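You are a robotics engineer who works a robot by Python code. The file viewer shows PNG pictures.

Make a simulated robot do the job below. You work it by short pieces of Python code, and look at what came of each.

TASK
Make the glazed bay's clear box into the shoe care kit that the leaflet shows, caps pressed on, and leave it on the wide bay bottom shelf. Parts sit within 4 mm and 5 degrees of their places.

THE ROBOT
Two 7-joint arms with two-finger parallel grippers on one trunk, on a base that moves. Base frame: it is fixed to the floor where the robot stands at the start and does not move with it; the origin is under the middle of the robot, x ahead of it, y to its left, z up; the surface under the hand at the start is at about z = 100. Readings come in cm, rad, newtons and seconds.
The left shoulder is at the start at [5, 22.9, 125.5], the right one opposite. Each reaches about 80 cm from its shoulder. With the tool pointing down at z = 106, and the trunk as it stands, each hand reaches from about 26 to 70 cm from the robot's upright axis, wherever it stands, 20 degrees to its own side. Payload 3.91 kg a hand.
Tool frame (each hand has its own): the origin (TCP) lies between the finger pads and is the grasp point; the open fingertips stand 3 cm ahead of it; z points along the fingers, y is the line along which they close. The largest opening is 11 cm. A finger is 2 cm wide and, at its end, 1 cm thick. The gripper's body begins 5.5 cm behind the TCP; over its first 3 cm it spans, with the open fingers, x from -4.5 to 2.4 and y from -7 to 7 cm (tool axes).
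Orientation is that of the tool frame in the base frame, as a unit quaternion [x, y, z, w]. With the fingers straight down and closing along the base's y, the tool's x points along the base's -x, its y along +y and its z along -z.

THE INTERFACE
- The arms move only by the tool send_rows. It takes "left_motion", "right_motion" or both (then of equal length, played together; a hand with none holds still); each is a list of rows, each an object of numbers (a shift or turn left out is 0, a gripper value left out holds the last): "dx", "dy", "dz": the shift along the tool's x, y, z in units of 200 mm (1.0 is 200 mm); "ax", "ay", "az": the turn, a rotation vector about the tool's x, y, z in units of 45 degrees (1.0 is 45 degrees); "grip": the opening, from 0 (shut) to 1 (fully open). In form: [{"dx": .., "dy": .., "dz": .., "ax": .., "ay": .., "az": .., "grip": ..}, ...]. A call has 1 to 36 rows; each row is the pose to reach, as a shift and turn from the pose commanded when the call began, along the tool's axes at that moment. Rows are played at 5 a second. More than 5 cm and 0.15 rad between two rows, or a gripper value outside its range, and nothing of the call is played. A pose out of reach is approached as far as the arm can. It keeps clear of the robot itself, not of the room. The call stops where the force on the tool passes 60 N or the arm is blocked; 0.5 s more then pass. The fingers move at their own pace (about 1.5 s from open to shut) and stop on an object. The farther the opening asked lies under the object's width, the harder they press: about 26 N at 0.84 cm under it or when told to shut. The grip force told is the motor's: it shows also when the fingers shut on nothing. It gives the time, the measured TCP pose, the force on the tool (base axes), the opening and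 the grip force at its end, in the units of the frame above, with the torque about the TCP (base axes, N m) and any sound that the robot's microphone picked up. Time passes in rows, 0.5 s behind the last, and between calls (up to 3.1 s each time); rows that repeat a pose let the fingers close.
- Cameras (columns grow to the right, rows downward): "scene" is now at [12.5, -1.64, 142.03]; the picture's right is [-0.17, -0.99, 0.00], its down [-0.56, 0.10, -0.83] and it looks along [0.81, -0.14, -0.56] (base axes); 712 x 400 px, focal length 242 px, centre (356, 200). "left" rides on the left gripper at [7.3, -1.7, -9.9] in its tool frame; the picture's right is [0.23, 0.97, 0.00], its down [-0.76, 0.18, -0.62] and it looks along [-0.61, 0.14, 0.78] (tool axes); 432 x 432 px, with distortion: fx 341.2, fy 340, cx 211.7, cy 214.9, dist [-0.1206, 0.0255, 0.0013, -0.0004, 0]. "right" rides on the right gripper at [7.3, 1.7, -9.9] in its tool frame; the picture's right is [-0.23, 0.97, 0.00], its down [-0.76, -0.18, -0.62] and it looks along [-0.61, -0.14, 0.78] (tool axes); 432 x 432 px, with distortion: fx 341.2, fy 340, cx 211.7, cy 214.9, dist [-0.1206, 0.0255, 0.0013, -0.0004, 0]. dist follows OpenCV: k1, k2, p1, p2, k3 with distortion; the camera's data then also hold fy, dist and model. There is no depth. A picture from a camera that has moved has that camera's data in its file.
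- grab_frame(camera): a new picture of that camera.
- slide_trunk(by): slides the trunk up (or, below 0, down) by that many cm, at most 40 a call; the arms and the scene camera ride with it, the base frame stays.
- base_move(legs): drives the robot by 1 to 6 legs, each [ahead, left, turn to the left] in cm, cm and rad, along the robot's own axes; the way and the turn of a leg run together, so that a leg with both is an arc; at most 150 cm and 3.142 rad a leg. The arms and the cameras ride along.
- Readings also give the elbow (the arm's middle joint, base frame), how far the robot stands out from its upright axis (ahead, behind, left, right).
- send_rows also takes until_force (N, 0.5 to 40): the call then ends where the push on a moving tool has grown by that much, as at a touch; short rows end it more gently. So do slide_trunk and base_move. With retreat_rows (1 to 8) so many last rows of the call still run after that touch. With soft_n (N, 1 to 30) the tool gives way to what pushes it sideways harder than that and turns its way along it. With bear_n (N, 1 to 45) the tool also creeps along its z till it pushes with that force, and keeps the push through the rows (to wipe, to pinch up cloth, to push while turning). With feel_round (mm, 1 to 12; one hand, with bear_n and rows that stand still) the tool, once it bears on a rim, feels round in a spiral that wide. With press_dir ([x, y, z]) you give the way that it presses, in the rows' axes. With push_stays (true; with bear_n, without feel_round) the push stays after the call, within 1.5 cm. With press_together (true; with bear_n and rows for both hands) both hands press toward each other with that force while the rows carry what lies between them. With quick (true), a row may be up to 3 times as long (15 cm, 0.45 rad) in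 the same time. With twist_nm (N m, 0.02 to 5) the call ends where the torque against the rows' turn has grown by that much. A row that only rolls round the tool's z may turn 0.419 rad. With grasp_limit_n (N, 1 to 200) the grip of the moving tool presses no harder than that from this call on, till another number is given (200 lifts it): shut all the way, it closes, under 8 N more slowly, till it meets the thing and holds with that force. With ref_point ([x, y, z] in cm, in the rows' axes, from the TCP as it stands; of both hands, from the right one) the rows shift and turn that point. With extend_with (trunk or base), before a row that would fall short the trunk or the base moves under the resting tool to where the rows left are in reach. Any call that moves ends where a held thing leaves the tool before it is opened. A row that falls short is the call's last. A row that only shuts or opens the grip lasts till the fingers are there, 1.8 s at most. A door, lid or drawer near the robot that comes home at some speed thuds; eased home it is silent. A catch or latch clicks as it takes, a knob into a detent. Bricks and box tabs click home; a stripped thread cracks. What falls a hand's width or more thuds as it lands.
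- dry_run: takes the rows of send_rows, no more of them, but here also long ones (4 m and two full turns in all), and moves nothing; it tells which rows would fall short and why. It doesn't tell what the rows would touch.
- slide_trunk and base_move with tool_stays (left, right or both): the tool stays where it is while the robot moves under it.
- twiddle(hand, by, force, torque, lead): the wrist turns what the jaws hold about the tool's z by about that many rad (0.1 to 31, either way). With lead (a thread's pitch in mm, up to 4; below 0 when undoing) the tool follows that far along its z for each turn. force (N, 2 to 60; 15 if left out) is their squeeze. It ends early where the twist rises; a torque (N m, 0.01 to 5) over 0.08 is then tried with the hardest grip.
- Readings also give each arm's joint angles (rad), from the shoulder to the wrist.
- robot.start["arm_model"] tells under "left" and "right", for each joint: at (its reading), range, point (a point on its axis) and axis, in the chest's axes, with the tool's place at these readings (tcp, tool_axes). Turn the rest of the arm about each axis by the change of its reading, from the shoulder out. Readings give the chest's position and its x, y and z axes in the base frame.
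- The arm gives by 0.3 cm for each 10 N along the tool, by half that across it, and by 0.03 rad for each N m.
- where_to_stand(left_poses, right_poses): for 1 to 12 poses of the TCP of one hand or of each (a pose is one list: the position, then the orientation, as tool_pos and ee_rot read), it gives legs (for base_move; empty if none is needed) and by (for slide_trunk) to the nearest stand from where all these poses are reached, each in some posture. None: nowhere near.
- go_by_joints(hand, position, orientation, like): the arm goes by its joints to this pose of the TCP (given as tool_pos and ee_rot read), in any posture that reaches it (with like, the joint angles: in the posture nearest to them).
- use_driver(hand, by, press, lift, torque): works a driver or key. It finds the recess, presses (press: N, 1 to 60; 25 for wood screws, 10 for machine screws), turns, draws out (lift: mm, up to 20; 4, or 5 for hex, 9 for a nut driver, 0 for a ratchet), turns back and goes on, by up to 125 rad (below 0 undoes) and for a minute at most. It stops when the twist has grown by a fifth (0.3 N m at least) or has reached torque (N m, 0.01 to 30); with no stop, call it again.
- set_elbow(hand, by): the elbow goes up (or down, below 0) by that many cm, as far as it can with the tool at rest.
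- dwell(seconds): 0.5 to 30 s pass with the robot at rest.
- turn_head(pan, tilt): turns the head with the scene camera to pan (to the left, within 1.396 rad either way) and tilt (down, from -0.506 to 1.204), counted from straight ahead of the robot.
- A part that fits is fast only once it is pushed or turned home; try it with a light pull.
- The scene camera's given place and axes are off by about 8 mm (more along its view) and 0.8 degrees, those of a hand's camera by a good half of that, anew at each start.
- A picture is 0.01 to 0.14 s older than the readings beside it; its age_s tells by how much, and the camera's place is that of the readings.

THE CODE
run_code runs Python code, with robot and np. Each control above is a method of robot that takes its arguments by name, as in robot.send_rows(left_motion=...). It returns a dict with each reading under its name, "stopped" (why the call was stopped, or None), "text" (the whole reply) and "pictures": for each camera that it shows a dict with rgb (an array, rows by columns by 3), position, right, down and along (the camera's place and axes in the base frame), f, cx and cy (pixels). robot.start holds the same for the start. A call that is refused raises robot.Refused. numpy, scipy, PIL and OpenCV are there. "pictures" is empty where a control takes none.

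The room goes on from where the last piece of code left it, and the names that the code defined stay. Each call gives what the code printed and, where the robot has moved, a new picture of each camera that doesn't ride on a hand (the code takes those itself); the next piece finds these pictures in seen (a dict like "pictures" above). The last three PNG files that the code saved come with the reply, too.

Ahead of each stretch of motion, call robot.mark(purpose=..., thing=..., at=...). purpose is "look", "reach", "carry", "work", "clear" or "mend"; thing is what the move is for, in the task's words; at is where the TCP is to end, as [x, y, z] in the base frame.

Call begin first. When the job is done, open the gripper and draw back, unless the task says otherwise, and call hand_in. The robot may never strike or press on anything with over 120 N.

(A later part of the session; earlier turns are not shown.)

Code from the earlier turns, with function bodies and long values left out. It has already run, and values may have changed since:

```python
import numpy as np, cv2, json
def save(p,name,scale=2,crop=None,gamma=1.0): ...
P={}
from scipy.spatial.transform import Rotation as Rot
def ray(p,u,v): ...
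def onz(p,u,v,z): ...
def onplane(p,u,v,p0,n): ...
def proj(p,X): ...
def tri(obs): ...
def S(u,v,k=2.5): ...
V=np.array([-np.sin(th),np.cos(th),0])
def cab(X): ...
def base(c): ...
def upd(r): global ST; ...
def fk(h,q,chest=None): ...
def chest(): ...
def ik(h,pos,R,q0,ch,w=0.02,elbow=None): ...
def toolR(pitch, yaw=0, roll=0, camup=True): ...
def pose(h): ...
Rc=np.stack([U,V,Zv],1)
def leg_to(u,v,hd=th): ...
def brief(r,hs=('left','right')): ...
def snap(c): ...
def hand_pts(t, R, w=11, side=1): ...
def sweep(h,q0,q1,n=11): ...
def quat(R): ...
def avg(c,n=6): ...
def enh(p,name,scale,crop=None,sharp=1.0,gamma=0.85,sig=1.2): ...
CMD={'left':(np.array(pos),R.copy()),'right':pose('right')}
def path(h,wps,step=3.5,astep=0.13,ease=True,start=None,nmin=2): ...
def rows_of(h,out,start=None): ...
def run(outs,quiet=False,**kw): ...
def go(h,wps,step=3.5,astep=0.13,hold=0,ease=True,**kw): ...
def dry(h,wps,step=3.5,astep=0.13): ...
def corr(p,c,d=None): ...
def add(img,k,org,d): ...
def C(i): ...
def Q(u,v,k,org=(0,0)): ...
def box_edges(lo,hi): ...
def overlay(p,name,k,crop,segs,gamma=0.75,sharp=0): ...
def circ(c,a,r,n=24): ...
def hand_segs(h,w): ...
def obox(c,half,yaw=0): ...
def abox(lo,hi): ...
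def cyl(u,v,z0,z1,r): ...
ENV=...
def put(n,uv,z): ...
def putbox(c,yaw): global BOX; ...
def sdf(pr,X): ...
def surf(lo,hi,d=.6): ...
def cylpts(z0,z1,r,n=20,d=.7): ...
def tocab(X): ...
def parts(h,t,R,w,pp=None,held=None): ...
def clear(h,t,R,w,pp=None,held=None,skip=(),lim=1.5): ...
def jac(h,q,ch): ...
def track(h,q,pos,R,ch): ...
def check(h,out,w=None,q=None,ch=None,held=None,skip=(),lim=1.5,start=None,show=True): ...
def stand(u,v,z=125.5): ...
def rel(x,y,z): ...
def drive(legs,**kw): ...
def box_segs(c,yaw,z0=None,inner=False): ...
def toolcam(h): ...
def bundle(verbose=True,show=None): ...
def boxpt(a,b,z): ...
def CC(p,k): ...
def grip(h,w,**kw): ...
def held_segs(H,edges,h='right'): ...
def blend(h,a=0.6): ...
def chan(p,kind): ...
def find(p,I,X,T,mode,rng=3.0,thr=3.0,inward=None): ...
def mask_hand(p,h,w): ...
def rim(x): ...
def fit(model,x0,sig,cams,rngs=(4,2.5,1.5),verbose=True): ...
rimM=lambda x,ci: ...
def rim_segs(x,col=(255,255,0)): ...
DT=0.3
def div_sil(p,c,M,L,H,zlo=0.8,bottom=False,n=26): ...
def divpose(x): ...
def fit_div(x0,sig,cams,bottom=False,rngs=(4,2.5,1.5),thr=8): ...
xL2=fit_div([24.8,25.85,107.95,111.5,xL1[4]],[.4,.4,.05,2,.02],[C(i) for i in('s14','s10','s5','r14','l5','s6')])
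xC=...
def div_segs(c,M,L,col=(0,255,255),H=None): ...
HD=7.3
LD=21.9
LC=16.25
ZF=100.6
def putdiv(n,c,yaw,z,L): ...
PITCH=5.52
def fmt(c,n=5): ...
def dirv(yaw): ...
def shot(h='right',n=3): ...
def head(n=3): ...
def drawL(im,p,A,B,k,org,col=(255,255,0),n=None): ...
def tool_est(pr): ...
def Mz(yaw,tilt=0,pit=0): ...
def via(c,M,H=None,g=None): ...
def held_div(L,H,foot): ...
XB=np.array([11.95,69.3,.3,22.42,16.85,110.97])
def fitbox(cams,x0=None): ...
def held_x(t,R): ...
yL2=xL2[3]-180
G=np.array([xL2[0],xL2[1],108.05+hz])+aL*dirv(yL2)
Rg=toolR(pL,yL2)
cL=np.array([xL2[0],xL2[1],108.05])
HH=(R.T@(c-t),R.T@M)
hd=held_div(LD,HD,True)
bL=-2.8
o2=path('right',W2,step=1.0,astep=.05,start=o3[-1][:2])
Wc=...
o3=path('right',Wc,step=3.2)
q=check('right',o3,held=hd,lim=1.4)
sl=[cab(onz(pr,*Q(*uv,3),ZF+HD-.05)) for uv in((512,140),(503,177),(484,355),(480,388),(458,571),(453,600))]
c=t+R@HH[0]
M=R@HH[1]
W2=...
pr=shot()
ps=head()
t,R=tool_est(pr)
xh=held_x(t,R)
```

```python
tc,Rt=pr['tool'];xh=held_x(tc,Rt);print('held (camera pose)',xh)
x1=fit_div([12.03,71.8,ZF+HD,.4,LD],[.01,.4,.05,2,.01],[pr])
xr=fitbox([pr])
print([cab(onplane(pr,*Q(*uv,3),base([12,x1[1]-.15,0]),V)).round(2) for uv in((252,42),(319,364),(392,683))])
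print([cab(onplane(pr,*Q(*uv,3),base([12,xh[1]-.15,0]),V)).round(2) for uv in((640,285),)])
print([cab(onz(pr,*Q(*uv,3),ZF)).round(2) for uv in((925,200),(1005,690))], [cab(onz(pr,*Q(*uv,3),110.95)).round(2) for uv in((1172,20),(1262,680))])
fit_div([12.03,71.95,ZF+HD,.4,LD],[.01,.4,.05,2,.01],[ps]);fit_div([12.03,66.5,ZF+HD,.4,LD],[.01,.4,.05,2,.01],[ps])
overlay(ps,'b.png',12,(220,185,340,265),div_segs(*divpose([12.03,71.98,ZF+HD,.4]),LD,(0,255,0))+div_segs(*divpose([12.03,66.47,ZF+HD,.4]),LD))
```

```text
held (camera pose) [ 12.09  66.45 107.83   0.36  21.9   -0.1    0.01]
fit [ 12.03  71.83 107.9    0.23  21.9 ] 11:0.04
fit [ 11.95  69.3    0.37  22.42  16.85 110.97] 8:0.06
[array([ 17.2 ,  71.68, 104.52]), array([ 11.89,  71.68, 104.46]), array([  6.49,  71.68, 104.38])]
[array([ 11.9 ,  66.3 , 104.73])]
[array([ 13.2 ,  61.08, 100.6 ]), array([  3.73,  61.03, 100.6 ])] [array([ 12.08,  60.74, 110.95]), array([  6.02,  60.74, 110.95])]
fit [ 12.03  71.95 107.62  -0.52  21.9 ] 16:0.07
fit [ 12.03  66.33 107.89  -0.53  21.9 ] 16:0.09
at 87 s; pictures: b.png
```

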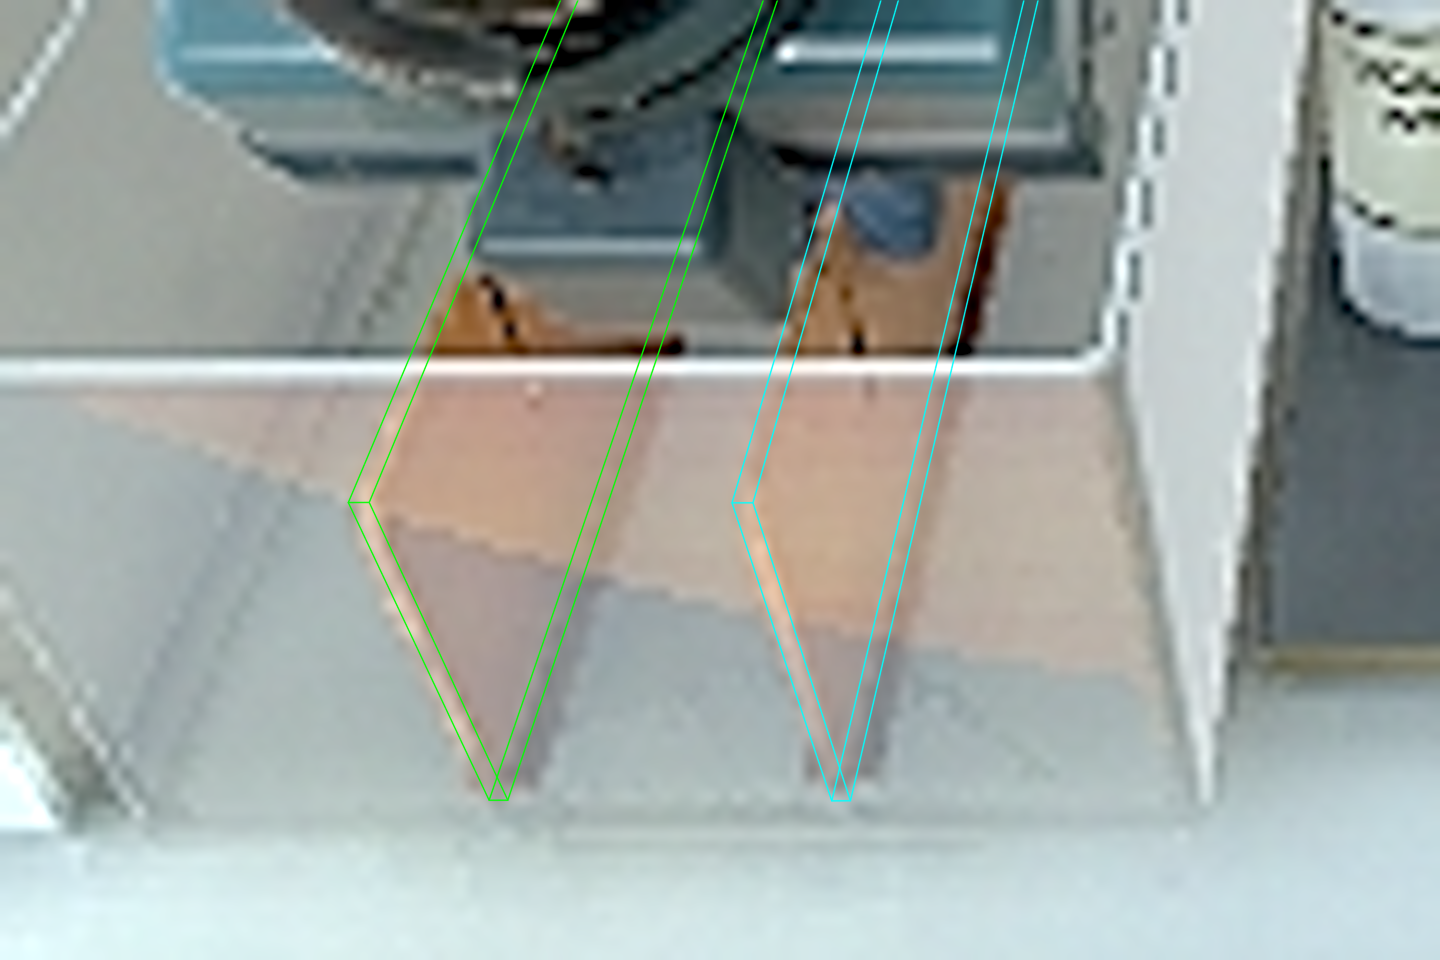

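```python
robot.mark(purpose="clear", thing="long divider", at=list(base([7,64,118])))
r=grip('right',1.5,quiet=True);blend('right',.5)
putdiv('L2',[12.03,66.5],.35,ZF,LD)
BODY=np.vstack([surf([-2.3,-5.7,-10.2],[2.4,5.7,-5.5],.7),surf([-4.5,-2.2,-10.2],[-2.3,2.2,-6.0],.7),cylpts(-15,-10.2,3.4)])
for n,x in zip(('c1','c2','c3'),xC):
  for p_,hz in((70,1.0),(76,1.2),(82,1.2)):
    for a in(-6.2,-5.6,-5.0,-.4):
        T1=np.array([x[0]+a,x[1],107.73+hz]);T2=boxpt(0,a,ZF+HD+hz)
        c1_=clear('right',base(T1),toolR(p_,0),1.4,skip=[n],lim=1.5);c2_=clear('right',base(T2),toolR(p_,90.3),1.3,lim=1.5)
        if min([9]+list(c1_.values())+list(c2_.values()))>0.15: print(n,p_,a,'| pick',fmt(c1_,3),'| place',fmt(c2_,3))
```

```text
c1 82 -6.2 | pick body-teal 0.3, fing-teal 0.8, fing-c2 1.2 | place body-white 0.3, fing-box 0.8
c1 82 -5.6 | pick body-teal 0.3, fing-yellow 1.0, fing-teal 1.1 | place body-white 0.3, fing-L2 1.2, fing-box 1.4
c1 82 -5.0 | pick body-teal 0.3, fing-yellow 0.4, fing-c2 1.2 | place fing-L2 0.6, body-white 0.7
c2 76 -0.4 | pick body-beige 0.3, body-yellow 0.4, fing-c1 1.2 | place fing-L1 1.2, fing-L2 1.5
c2 82 -6.2 | pick body-teal 0.7, fing-c1 1.2, fing-c3 1.2 | place body-white 0.3, fing-box 0.8
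c2 82 -5.6 | pick body-teal 0.7, fing-c1 1.2, fing-c3 1.2 | place body-white 0.3, fing-L2 1.2, fing-box 1.4
c2 82 -5.0 | pick body-teal 0.9, body-beige 1.0, fing-c1 1.2 | place fing-L2 0.6, body-white 0.7
c2 82 -0.4 | pick body-beige 0.4, body-yellow 0.6, fing-c1 1.2 | place cam-partL 0.9, fing-L2 1.4
c3 82 -6.2 | pick fing-c2 1.2 | place body-white 0.3, fing-box 0.8
c3 82 -5.6 | pick body-beige 1.1, fing-beige 1.1, fing-c2 1.2 | place body-white 0.3, fing-L2 1.2, fing-box 1.4
c3 82 -5.0 | pick fing-beige 0.6, body-beige 1.0, fing-c2 1.2 | place fing-L2 0.6, body-white 0.7
at 87 s; pictures: scene
```

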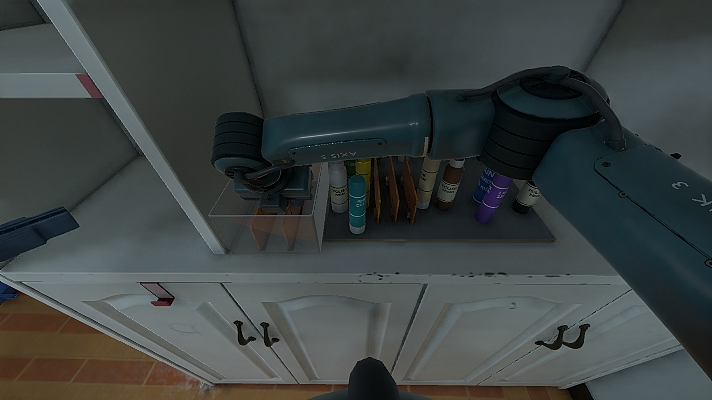

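```python
pC=84;aC=-5.3
def cgrasp(x,hz=1.2): return np.array([x[0]+aC,x[1],107.73+hz]),toolR(pC,0)
G,Rg=cgrasp(xC[2])
c0=cab(CMD['right'][0])
Wa=[(c0+[0,0,4],toolR(60,0)),([7.5,63.5,118],toolR(60,0),1.5)]
Wb=[([8,53,118.1],toolR(66,0)),([9.5,45,116],toolR(77,0)),(G+[0,0,3.8],Rg)]
o=path('right',Wa+Wb,step=3.0);q=check('right',o,lim=1.6);d=dry('right',Wa+Wb)
```

```text
13 rows, ik err 0.02 q end [ 1.7   0.53 -1.54  1.63 -1.54  1.61  1.1 ] elb [ -6.59  16.1  128.67] q4 1.42..1.73 q5 -1.93..-1.54 q6 1.46..1.62 q7 1.10..1.62
    wrist-shelf 0.2@7, fing-L2 0.6@0, fing-beige 0.9@12, fing-teal 1.0@8, fore-shelf 1.1@8, body-box 1.5@0
11 rows; every row is in reach
at 87 s; pictures: scene
```

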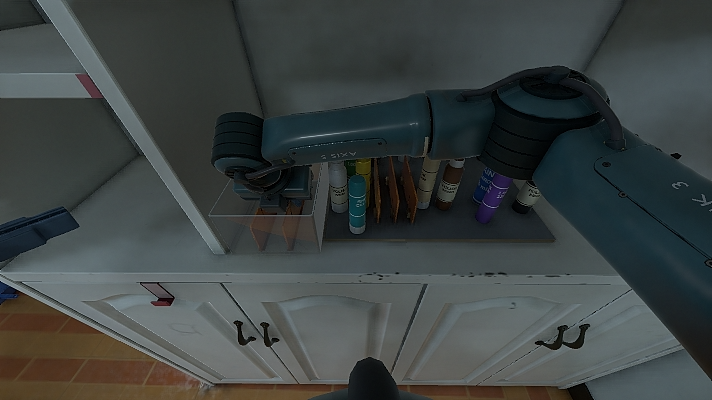

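```python
Wa=[(c0+[0,0,4],toolR(60,0)),([6.5,65,117.8],toolR(56,0),1.5)]
Wb=[([6,53,118.1],toolR(58,0)),([7.5,45,116],toolR(72,0)),(G+[0,0,3.8],Rg)]
o=path('right',Wa,step=3.0);q=check('right',o,lim=1.6);o2=path('right',Wb,step=3.0,start=o[-1][:2]);check('right',o2,q=q,start=o[-1][:2],lim=1.6)
robot.mark(purpose="reach", thing="cross divider", at=list(base(G)))
r=run({'right':o},quiet=True);blend('right',.5);prb=shot()
r=go('right',Wb,step=3.0);blend('right',.6)
pr=shot();ps=head(4);t,R=tool_est(pr)
print('box');fitbox([prb]);xb=fitbox([ps])
def fit_long(v0,cams):
    # only the top edges and slots
    def mod(x,ci):
        c,M=divpose([x[0],x[1],x[2],x[3]]);f_=np.array([a for a in np.linspace(-10.3,10.3,60) if abs((a+PITCH/2)%PITCH-PITCH/2)>.7]);p=cams[ci]
        s_=-np.sign((p['position']-c)@M[:,1]);X=c+f_[:,None]*M[:,0]+s_*M[:,1]*DT/2;T=np.tile(M[:,0],(len(X),1))
        out=[(X,T,'orange','edge',np.tile(-s_*M[:,1]-M[:,2],(len(X),1)),6)]
        X2=np.array([c+a*M[:,0]-h_*M[:,2] for a in(-PITCH,0,PITCH) for h_ in(1.0,1.6,2.2,2.8)])
        out.append((X2,np.tile(M[:,2],(len(X2),1)),'norange','ridge',None,5))
        return out
    return fit(mod,[12.03,v0,ZF+HD,.3],[.3,.3,.04,1.5],cams,rngs=(3,2))[0]
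_chan=chan
def chan(p,kind): return -_chan(p,'orange') if kind=='norange' else _chan(p,kind)
print('long');xa=fit_long(71.98,[prb]);xb_=fit_long(66.5,[prb]);fit_long(71.98,[ps]);fit_long(66.5,[ps])
print('cross');x=fit_div(xC[2],[.3,.4,.02,2,.02],[pr]);print(xC[2])
overlay(prb,'a.png',3,(0,0,432,300),div_segs(*divpose(xa),LD)+div_segs(*divpose(xb_),LD)+rim_segs(XB,(255,0,0)))
overlay(pr,'b.png',3,(0,0,432,300),div_segs(*divpose(xC[2]),LC,H=7))
```

```text
5 rows, ik err 0.02 q end [ 1.87 -0.09 -1.59  1.53 -1.87  1.57  1.62] elb [ -4.71  34.93 133.82] q4 1.43..1.53 q5 -1.93..-1.87 q6 1.46..1.57 q7 1.59..1.62
    fing-L2 0.6@0, body-box 1.4@0
10 rows, ik err 0.01 q end [ 1.72  0.53 -1.57  1.63 -1.53  1.6   1.1 ] elb [ -6.66  16.09 129.12] q4 1.56..1.90 q5 -1.86..-1.53 q6 1.57..1.60 q7 1.10..1.64
    fing-beige 0.9@9, fing-teal 0.9@5, wrist-shelf 1.1@5
t 91.5 stopped: None
  right [ 10.32  41.77 112.77] pitch 84.2 yaw 1.0 w 1.53 gf 0.0 F(uvz) [-0.33 -0.3   0.  ] T [ 0.02 -0.01  0.  ] q [1.717, 0.536, -1.562, 1.632, -1.531, 1.599, 1.1] elb [ -6.8   15.79 129.1 ]
  > right joints allow a turn about the tool's z of: [1.92, -4.014]
box
fit [ 11.95  69.35   0.2   22.42  16.86 110.98] 37:0.10
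fit [ 12.02  69.31   0.44  22.42  16.85 110.97] 104:0.09
long
fit [ 11.87  71.96 107.89   0.29] 38:0.05
fit [ 12.13  66.5  107.89   0.24] 36:0.04
fit [ 11.99  71.9  107.9    0.66] 53:0.08
fit [ 12.03  66.42 107.9    0.59] 47:0.10
cross
fit [ 16.01  41.95 107.74  -0.08  16.33] 17:0.08
[ 15.81  41.95 107.74  -0.06  16.33]
at 91 s; pictures: scene, a.png, b.png
```

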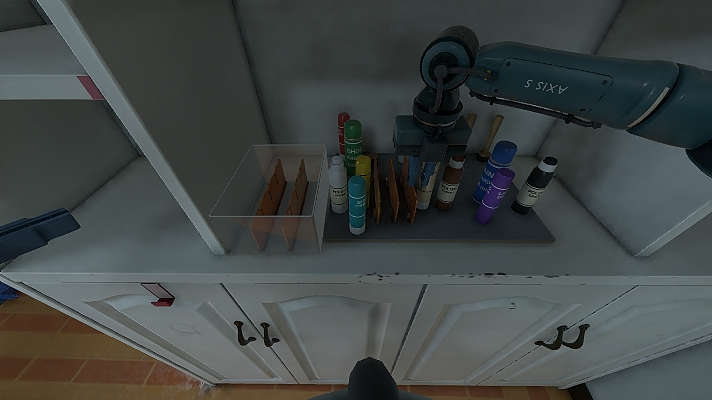

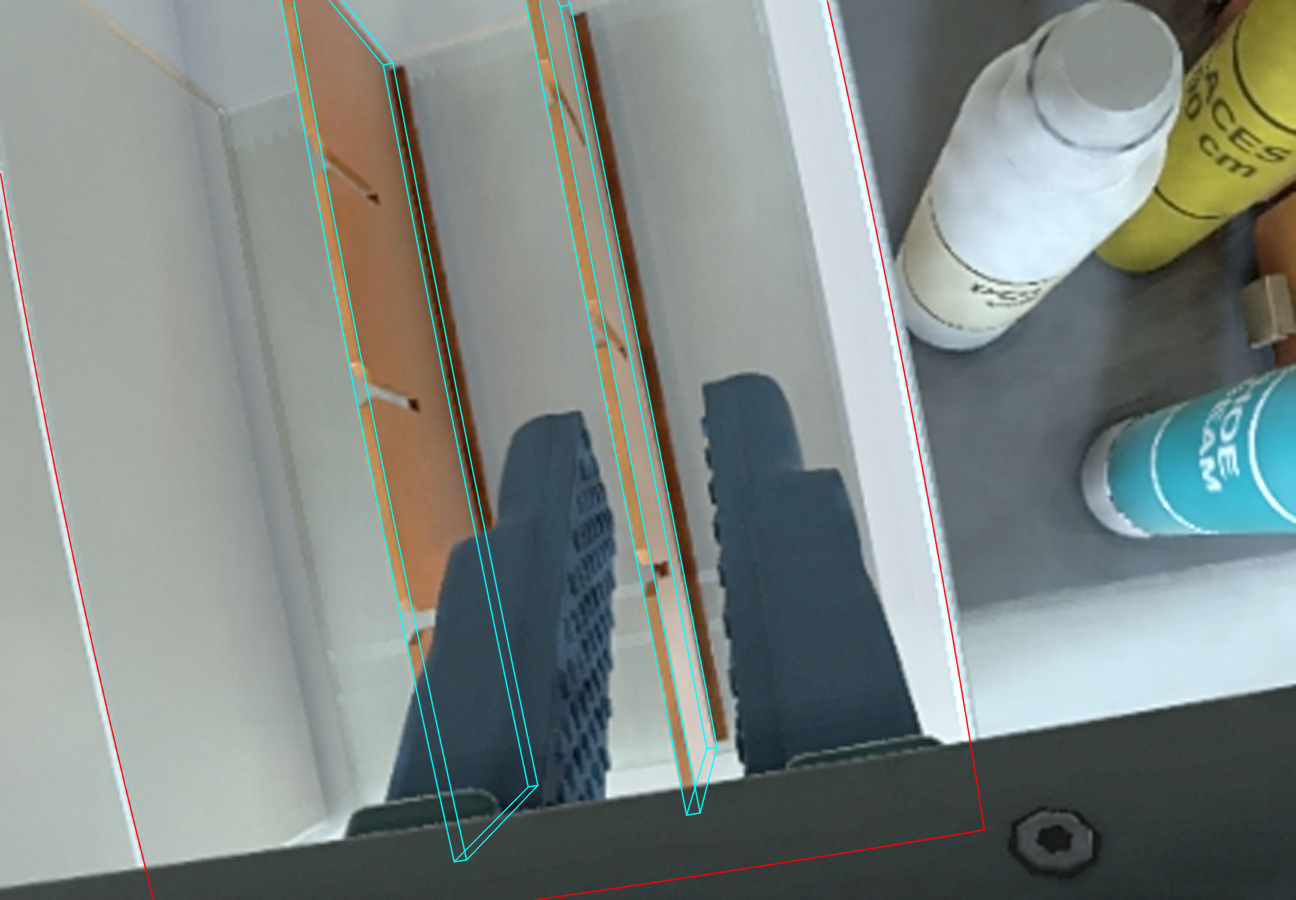

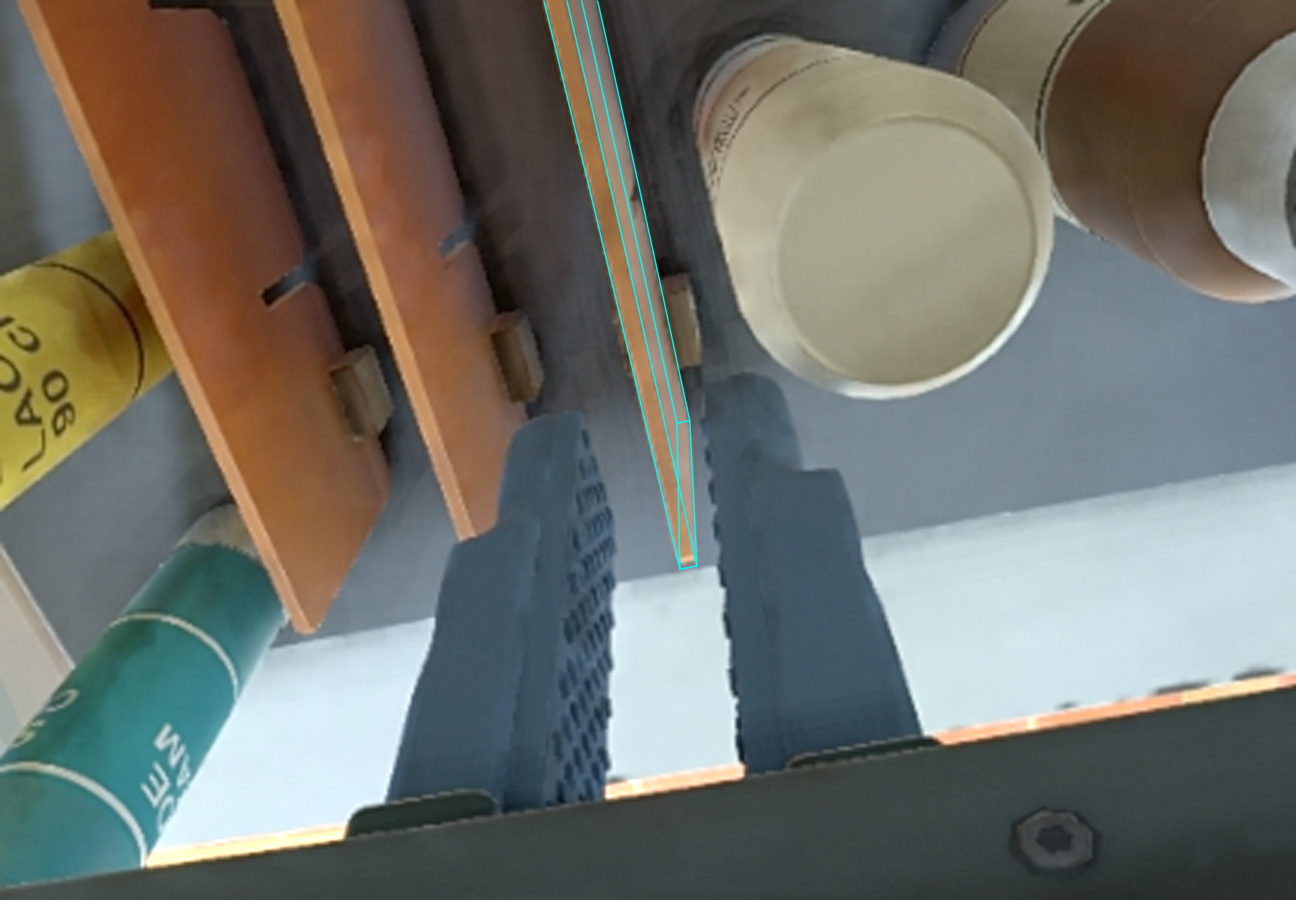

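```python
print([cab(onplane(pr,*Q(*uv,3),base([0,v_-.15,0]),V)).round(2) for uv,v_ in(((267,298),49.14),((443,250),45.55),((305,272),49.14))],cab(onz(pr,*Q(687,566,3),107.6)))
CMD['right']=(t,R)
r=run({'right':path('right',[(G,Rg)],step=1.8)+[(base(G),Rg,0.0)]});blend('right',.5)
pr=shot();t,R=tool_est(pr)
c,M=divpose([15.79,xC[2][1],107.73,0]);HH=(R.T@(c-t),R.T@M);print(HH[0],Rot.from_matrix(HH[1].T@toolR(pC,0).T@Rc).as_rotvec()*57.3)
HC=7.0;hd=held_div(LC,HC,False);ENV.pop('c3',None)
putdiv('L1',[11.97,71.94],.35,ZF,LD);putdiv('L2',[12.07,66.47],.35,ZF,LD)
def viab(c,M):
    """c: middle of the bottom edge"""
    return via(np.array(c)+HC*(Rc.T@M[:,2]),M)
print(Rc.T@Mz(90,-20)[:,2])
def cross_carry(v0,us,vb=69.26):
    return [(cab(CMD['right'][0])+[0,0,3],CMD['right'][1]),viab([9,v0,106.5],Mz(0)),viab([1,v0+1,109.5],Mz(8)),viab([-2.5,54,112],Mz(50,-8)),viab([-1,65,112],Mz(84,-18)),viab([4.2,vb,111.7],Mz(90.35,-22))],\
           [viab([5.5,vb,109.8],Mz(90.35,-16)),viab([(5.5+us)/2+.5,vb,108.6],Mz(90.35,-8)),viab([us,vb,108.45],Mz(90.35,0))]
Wc,Wd=cross_carry(41.95,12.02)
o=path('right',Wc,step=3.2);q=check('right',o,held=hd,lim=1.5)
o2=path('right',Wd,step=1.6,astep=.07,start=o[-1][:2]);check('right',o2,held=hd,lim=1.5,q=q,start=o[-1][:2]);dry('right',Wc+Wd)
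```

```text
[array([ 13.11,  48.99, 103.91]), array([ 13.14,  45.4 , 103.87]), array([ 13.06,  48.99, 101.58])] [  7.63  41.98 107.6 ]
t 93.2 stopped: None
  right [ 10.68  41.99 108.91] pitch 83.5 yaw 0.6 w 0.2 gf 25.3 F(uvz) [-0.15  0.17 -0.2 ] T [ 0.02 -0.01  0.01] q [1.653, 0.538, -1.597, 1.648, -1.6, 1.531, 1.114] elb [ -6.46  15.73 127.52]
  > right joints allow a turn about the tool's z of: [1.745, -4.014]
[ 4.93 -0.    1.73] [ 0.01 -0.4  -0.01]
[-0.34  0.    0.94]
20 rows, ik err 0.02 q end [ 1.85 -0.   -1.47  1.65 -1.67  1.57  0.07] elb [ -4.52  32.07 133.95] q4 1.64..2.14 q5 -1.67..-1.33 q6 1.55..1.72 q7 0.07..1.37
    held-teal -1.0@9, held-holders -0.4@0, held-box 0.7@19, held-mat 0.9@0, fing-beige 1.1@0, held-partL 1.2@19, held-beige 1.3@2, held-counter 1.4@0, wrist-shelf 1.5@4
9 rows, ik err 0.02 q end [ 1.73 -0.18 -1.44  0.84 -1.46  1.65 -0.53] elb [ -4.52  37.54 130.07] q4 0.84..1.63 q5 -1.66..-1.46 q6 1.55..1.65 q7 -0.53..0.05
    held-box 0.1@8, wrist-shelf 0.4@2, held-L2 0.5@8, held-L1 0.5@8, held-partL 1.2@2, fore-shelf 1.3@3
23 rows; every row is in reach
at 93 s; pictures: scene
```

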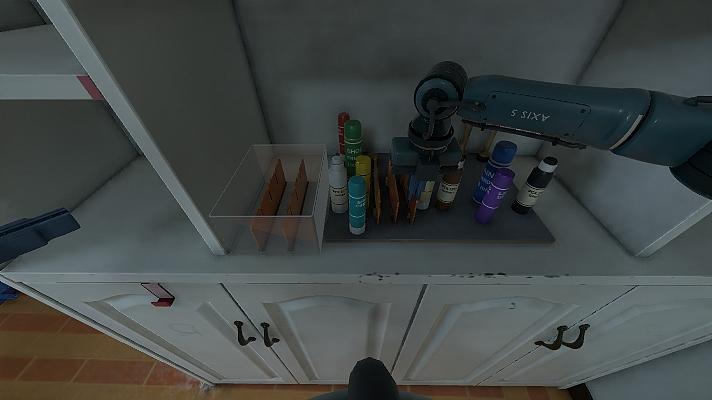

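```python
def cross_carry(v0,us,vb=69.26):
    return [(cab(CMD['right'][0])+[0,0,3],CMD['right'][1]),viab([8,v0,106.5],Mz(0)),viab([-3.5,v0+.8,109.5],Mz(6)),viab([-5,54,112],Mz(52,-8)),viab([-1.5,65,112],Mz(84,-18)),viab([4.0,vb,111.7],Mz(90.35,-22))],\
           [viab([5.0,vb,109.7],Mz(90.35,-20)),viab([(5.0+us)/2,vb,108.6],Mz(90.35,-11)),viab([us,vb,108.45],Mz(90.35,0))]
Wc,Wd=cross_carry(41.95,12.02)
o=path('right',Wc,step=3.2);q=check('right',o,held=hd,lim=1.5,skip=['holders'])
o2=path('right',Wd,step=1.6,astep=.07,start=o[-1][:2]);check('right',o2,held=hd,lim=1.5,q=q,start=o[-1][:2]);d=dry('right',Wc+Wd)
robot.mark(purpose="carry", thing="cross divider", at=list(base(viab([12.02,69.26,100.9],Mz(90.35))[0])))
r=run({'right':o});blend('right',.6)
pr=shot();ps=head(4);t,R=tool_est(pr)
def held_xc(t,R):
    x=held_x(t,R);x[4]=LC;return x
xh=held_xc(t,R);print('held',xh)
HD_=HD;HD=HC;xs=fit_div(xh,[.15,.4,.15,.5,.01,.3,1],[ps],bottom=True);HD=HD_
fitbox([ps]);fitbox([pr]);fit_long(66.47,[pr])
overlay(pr,'a.png',3,(0,0,432,300),div_segs(t+R@HH[0],R@HH[1],LC,H=HC)+rim_segs(XB,(255,0,0)))
overlay(ps,'b.png',8,(170,100,370,260),div_segs(t+R@HH[0],R@HH[1],LC,H=HC)+rim_segs(XB,(255,0,0)))
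```

```text
22 rows, ik err 0.02 q end [ 1.85 -0.   -1.46  1.65 -1.67  1.58  0.07] elb [ -4.48  32.09 133.82] q4 1.64..2.29 q5 -1.67..-1.27 q6 1.55..1.73 q7 0.07..1.54
    held-box 0.7@21, held-mat 0.9@0, fing-beige 1.1@0, held-partL 1.2@21, held-beige 1.3@3, held-counter 1.4@0
9 rows, ik err 0.02 q end [ 1.73 -0.18 -1.44  0.84 -1.47  1.66 -0.53] elb [ -4.51  37.55 130.01] q4 0.84..1.65 q5 -1.68..-1.47 q6 1.54..1.66 q7 -0.53..0.07
    held-box 0.1@8, held-L1 0.5@8, held-L2 0.5@8, wrist-shelf 1.0@2, held-partL 1.2@8
24 rows; every row is in reach
t 98.2 stopped: None
  right [  1.    64.14 119.2 ] pitch 67.2 yaw 16.0 w 0.2 gf 26.4 F(uvz) [-0.18 -0.47 -0.1 ] T [0.03 0.02 0.01] q [1.854, -0.007, -1.466, 1.655, -1.672, 1.58, 0.079] elb [ -4.36  32.09 133.88]
  > right joints allow a turn about the tool's z of: [2.967, -2.967]
held [  1.44  69.27 118.07  90.16  16.25 -22.02   0.3 ]
fit [  1.53  69.44 118.03  90.16  16.25 -22.69   0.28] 58:0.07
fit [ 12.02  69.31   0.45  22.42  16.85 110.97] 67:0.06
fit [ 12.    69.26  -0.03  22.42  16.85 110.97] 33:0.12
fit [ 12.21  66.51 107.9    0.19] 45:0.04
at 98 s; pictures: scene, a.png, b.png
```

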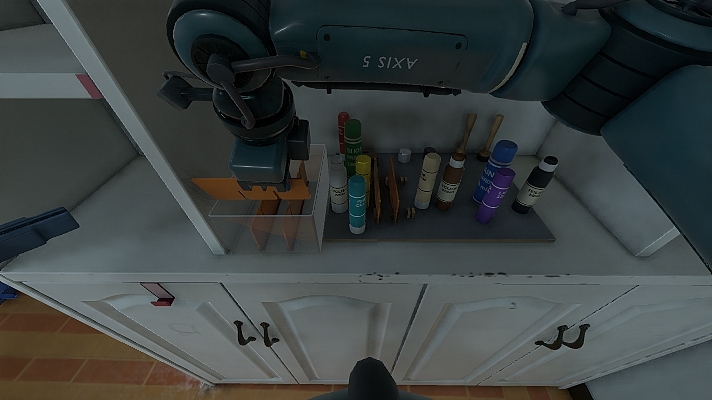

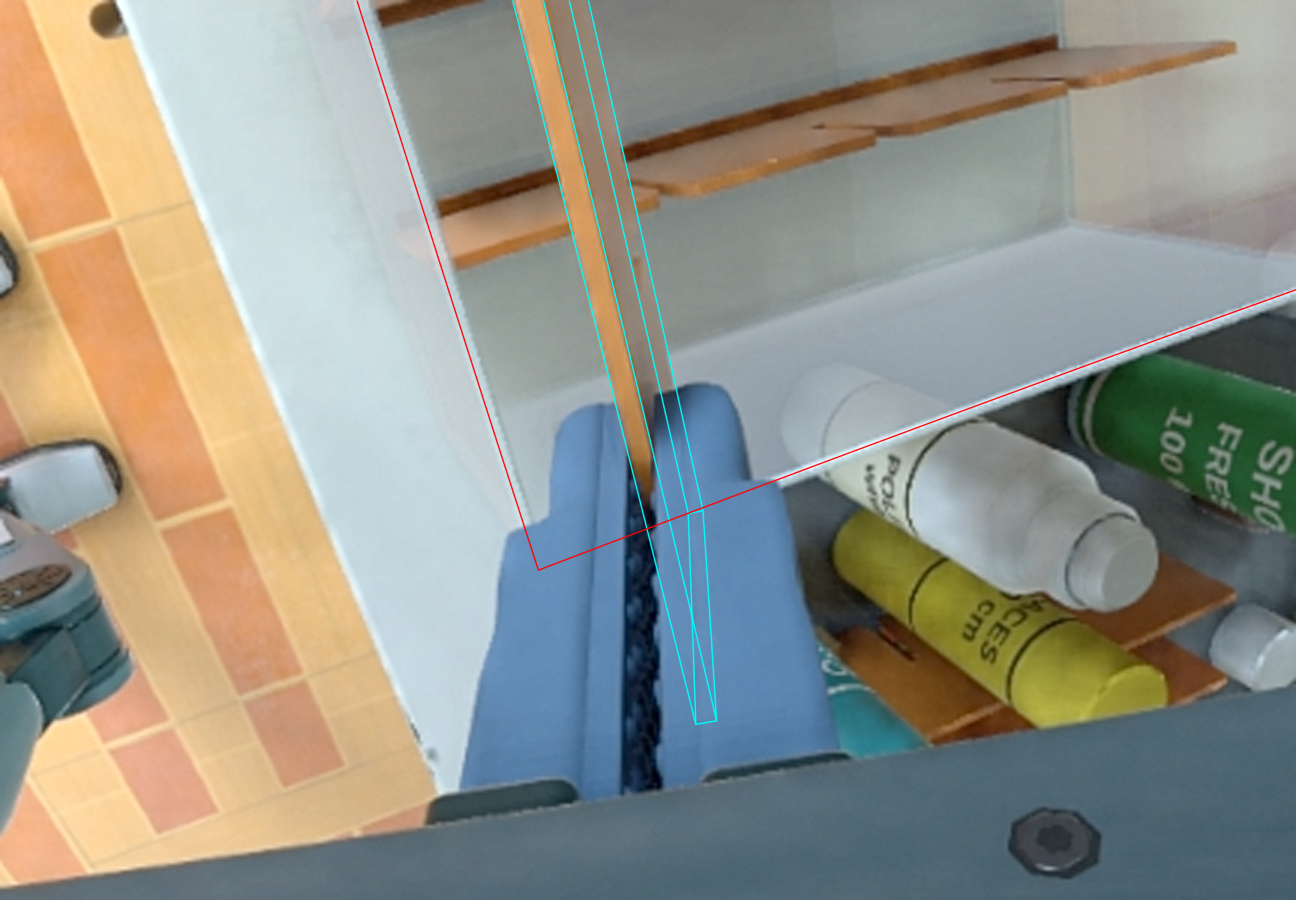

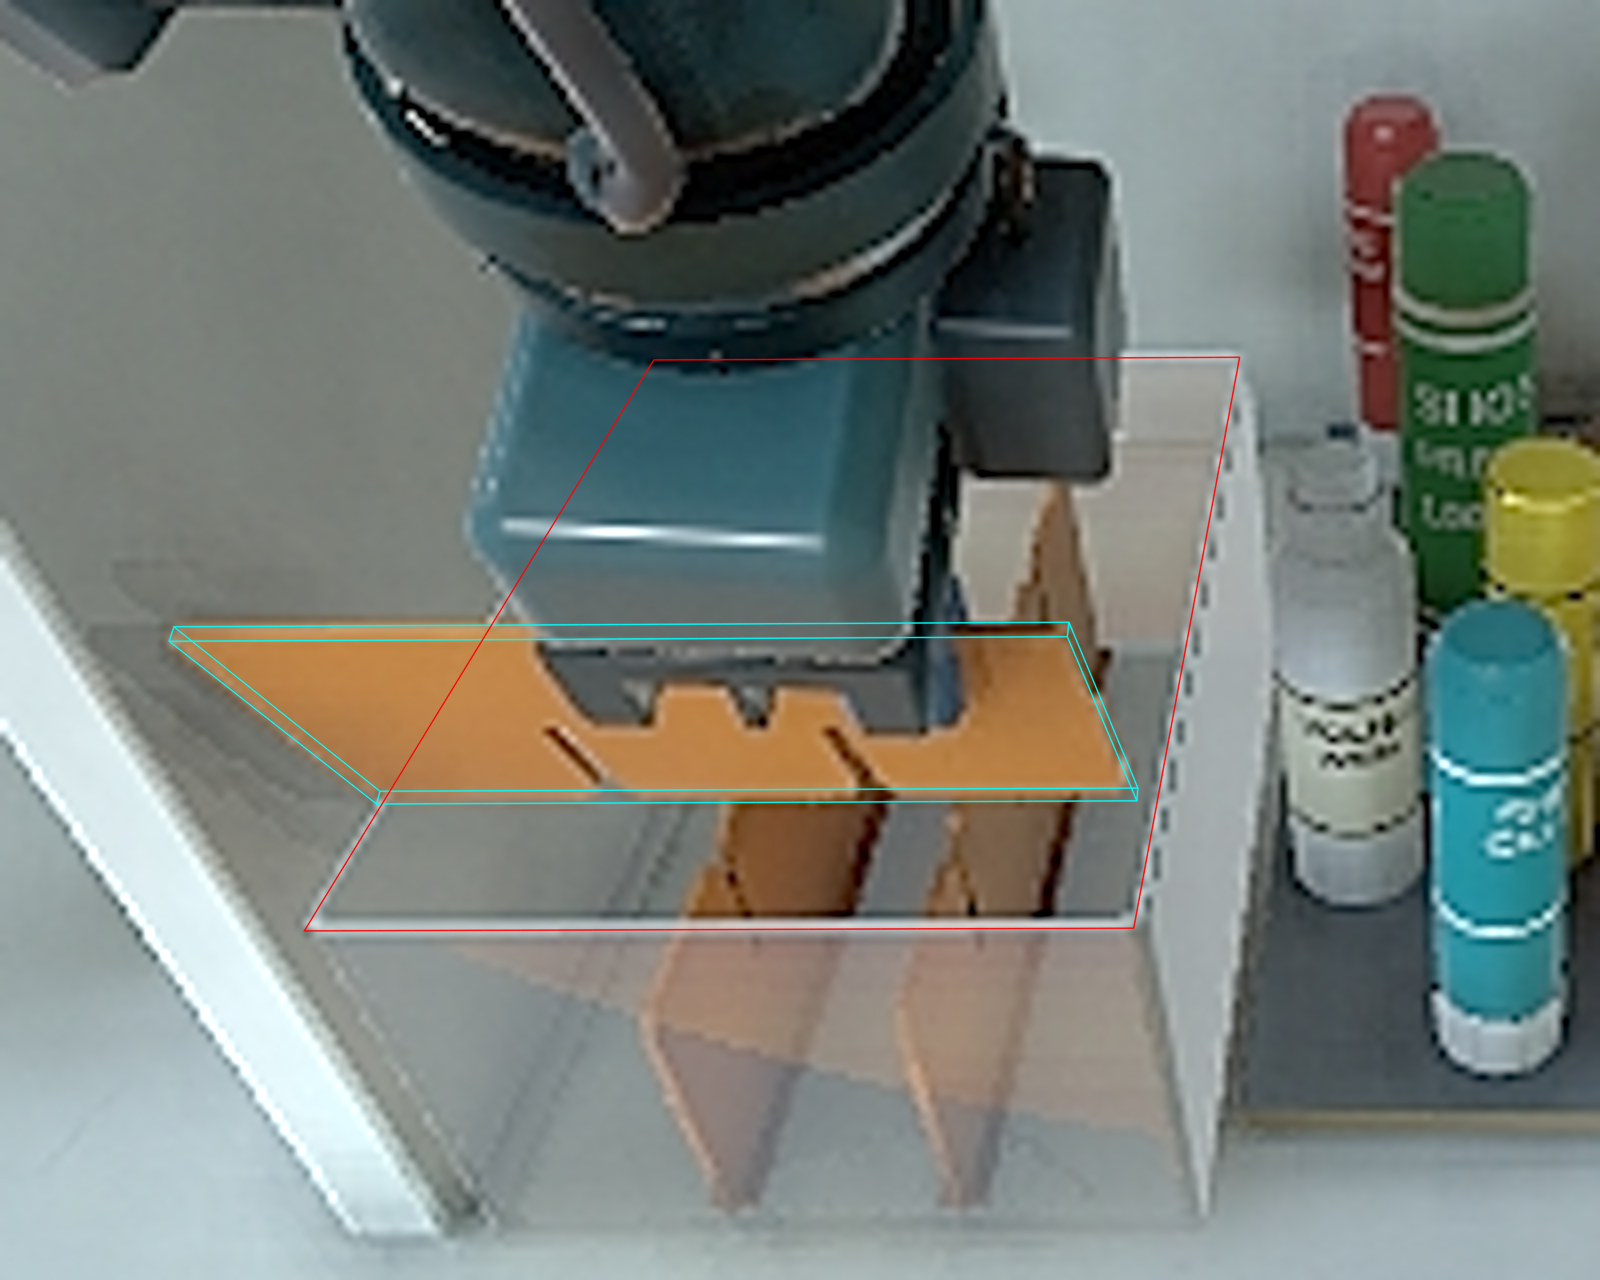

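```python
c=t+R@HH[0];M=R@HH[1]
print([((onplane(ps,*Q(*uv,8,(170,100)),c+.15*M[:,1],M[:,1])-c)@M).round(2) for uv in((549,731),(826,730),(598,778),(863,776),(165,627),(1066,625))])
enh(pr,'a.png',10,(170,40,270,140),1.0,.8)
tc,Rt=pr['tool'];c2=tc+Rt@HH[0];M2=Rt@HH[1]
sg=[(c2+M2@[a+d,-.15,-3.4],c2+M2@[a+d,-.15,-7],(0,255,255)) for a in(-2.76,) for d in(-.2,.2)]+[(c2+M2@[-2.96,-.15,-3.4],c2+M2@[-2.56,-.15,-3.4],(0,255,255))]
overlay(pr,'b.png',10,(170,40,270,140),sg,sharp=1)
```

```text
[array([ 2.89,  0.15, -3.64]), array([-2.6 ,  0.15, -3.65]), array([ 2.84,  0.15, -5.79]), array([-2.68,  0.15, -5.75]), array([7.88, 0.15, 0.49]), array([-8.19,  0.15,  0.4 ])]
at 98 s; pictures: a.png, b.png
```

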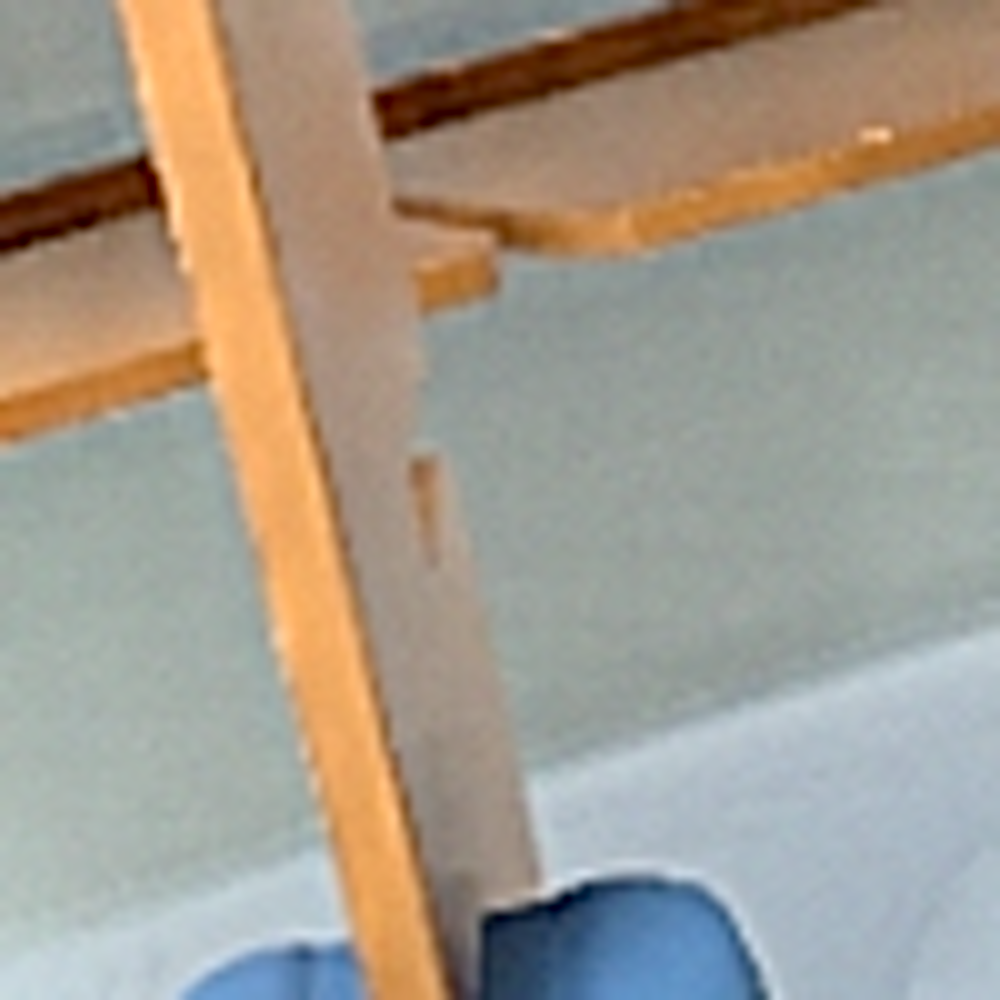

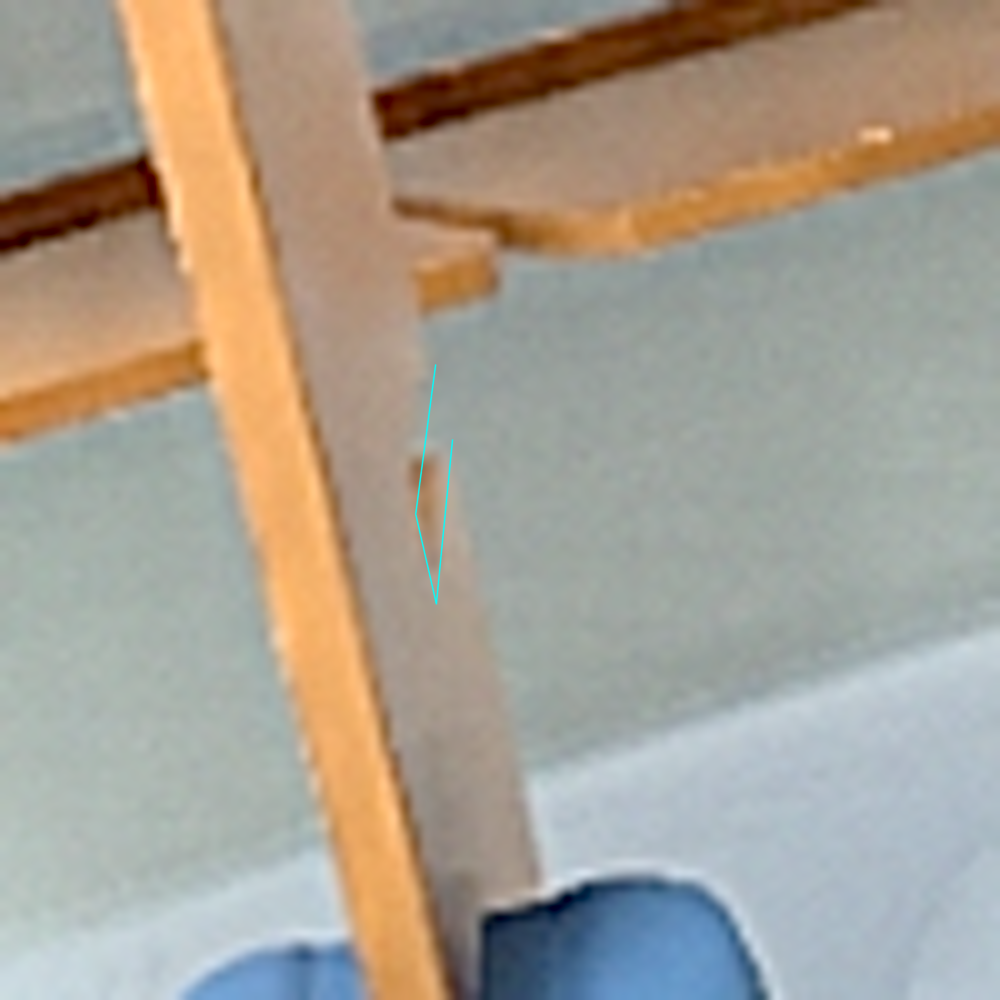

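```python
HH=(HH[0]+.12*HH[1][:,0],HH[1]);CMD['right']=(t,R)
Wc,Wd=cross_carry(41.95,12.02,69.27)
r=go('right',Wd,step=1.3,astep=.07,until_force=5);blend('right',.4)
def cross_look():
    global pr,ps,t,R,HD
    pr=shot();ps=head(4);t,R=tool_est(pr);tc,Rt=pr['tool']
    xh=held_xc(t,R);xc=held_xc(tc,Rt);print('held',xh,'by camera pose',xc[:4])
    HD_=HD;HD=HC;xs=fit_div(xh,[.1,.4,.15,.3,.01,.3,1],[ps]);HD=HD_
    fitbox([ps]);fitbox([pr]);x2=fit_long(66.47,[pr])
    overlay(pr,'a.png',3,(0,0,432,300),div_segs(tc+Rt@HH[0],Rt@HH[1],LC,H=HC)+rim_segs(XB,(255,0,0)))
    overlay(ps,'b.png',10,(200,120,350,260),div_segs(t+R@HH[0],R@HH[1],LC,H=HC)+rim_segs(XB,(255,0,0)))
cross_look()
```

```text
t 104.0 stopped: None
  right [ 12.13  64.11 116.6 ] pitch 83.3 yaw 89.8 w 0.2 gf 26.2 F(uvz) [-0.37 -0.52  0.1 ] T [0.03 0.02 0.02] q [1.726, -0.171, -1.435, 0.862, -1.466, 1.651, -0.522] elb [ -4.15  37.46 130.14]
  > right joints allow a turn about the tool's z of: [3.491, -2.443]
held [ 12.07  69.33 115.46  90.58  16.25  -0.11  -0.28] by camera pose [ 12.09  69.35 115.47  90.64]
fit [ 12.11  69.37 115.43  90.5   16.25  -0.12  -0.21] 43:0.06
fit [ 12.01  69.32   0.31  22.42  16.85 110.97] 92:0.08
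fit [ 12.09  69.32   0.21  22.42  16.85 110.97] 28:0.04
fit [ 12.2   66.54 107.9    0.27] 51:0.05
at 104 s; pictures: scene, a.png, b.png
```

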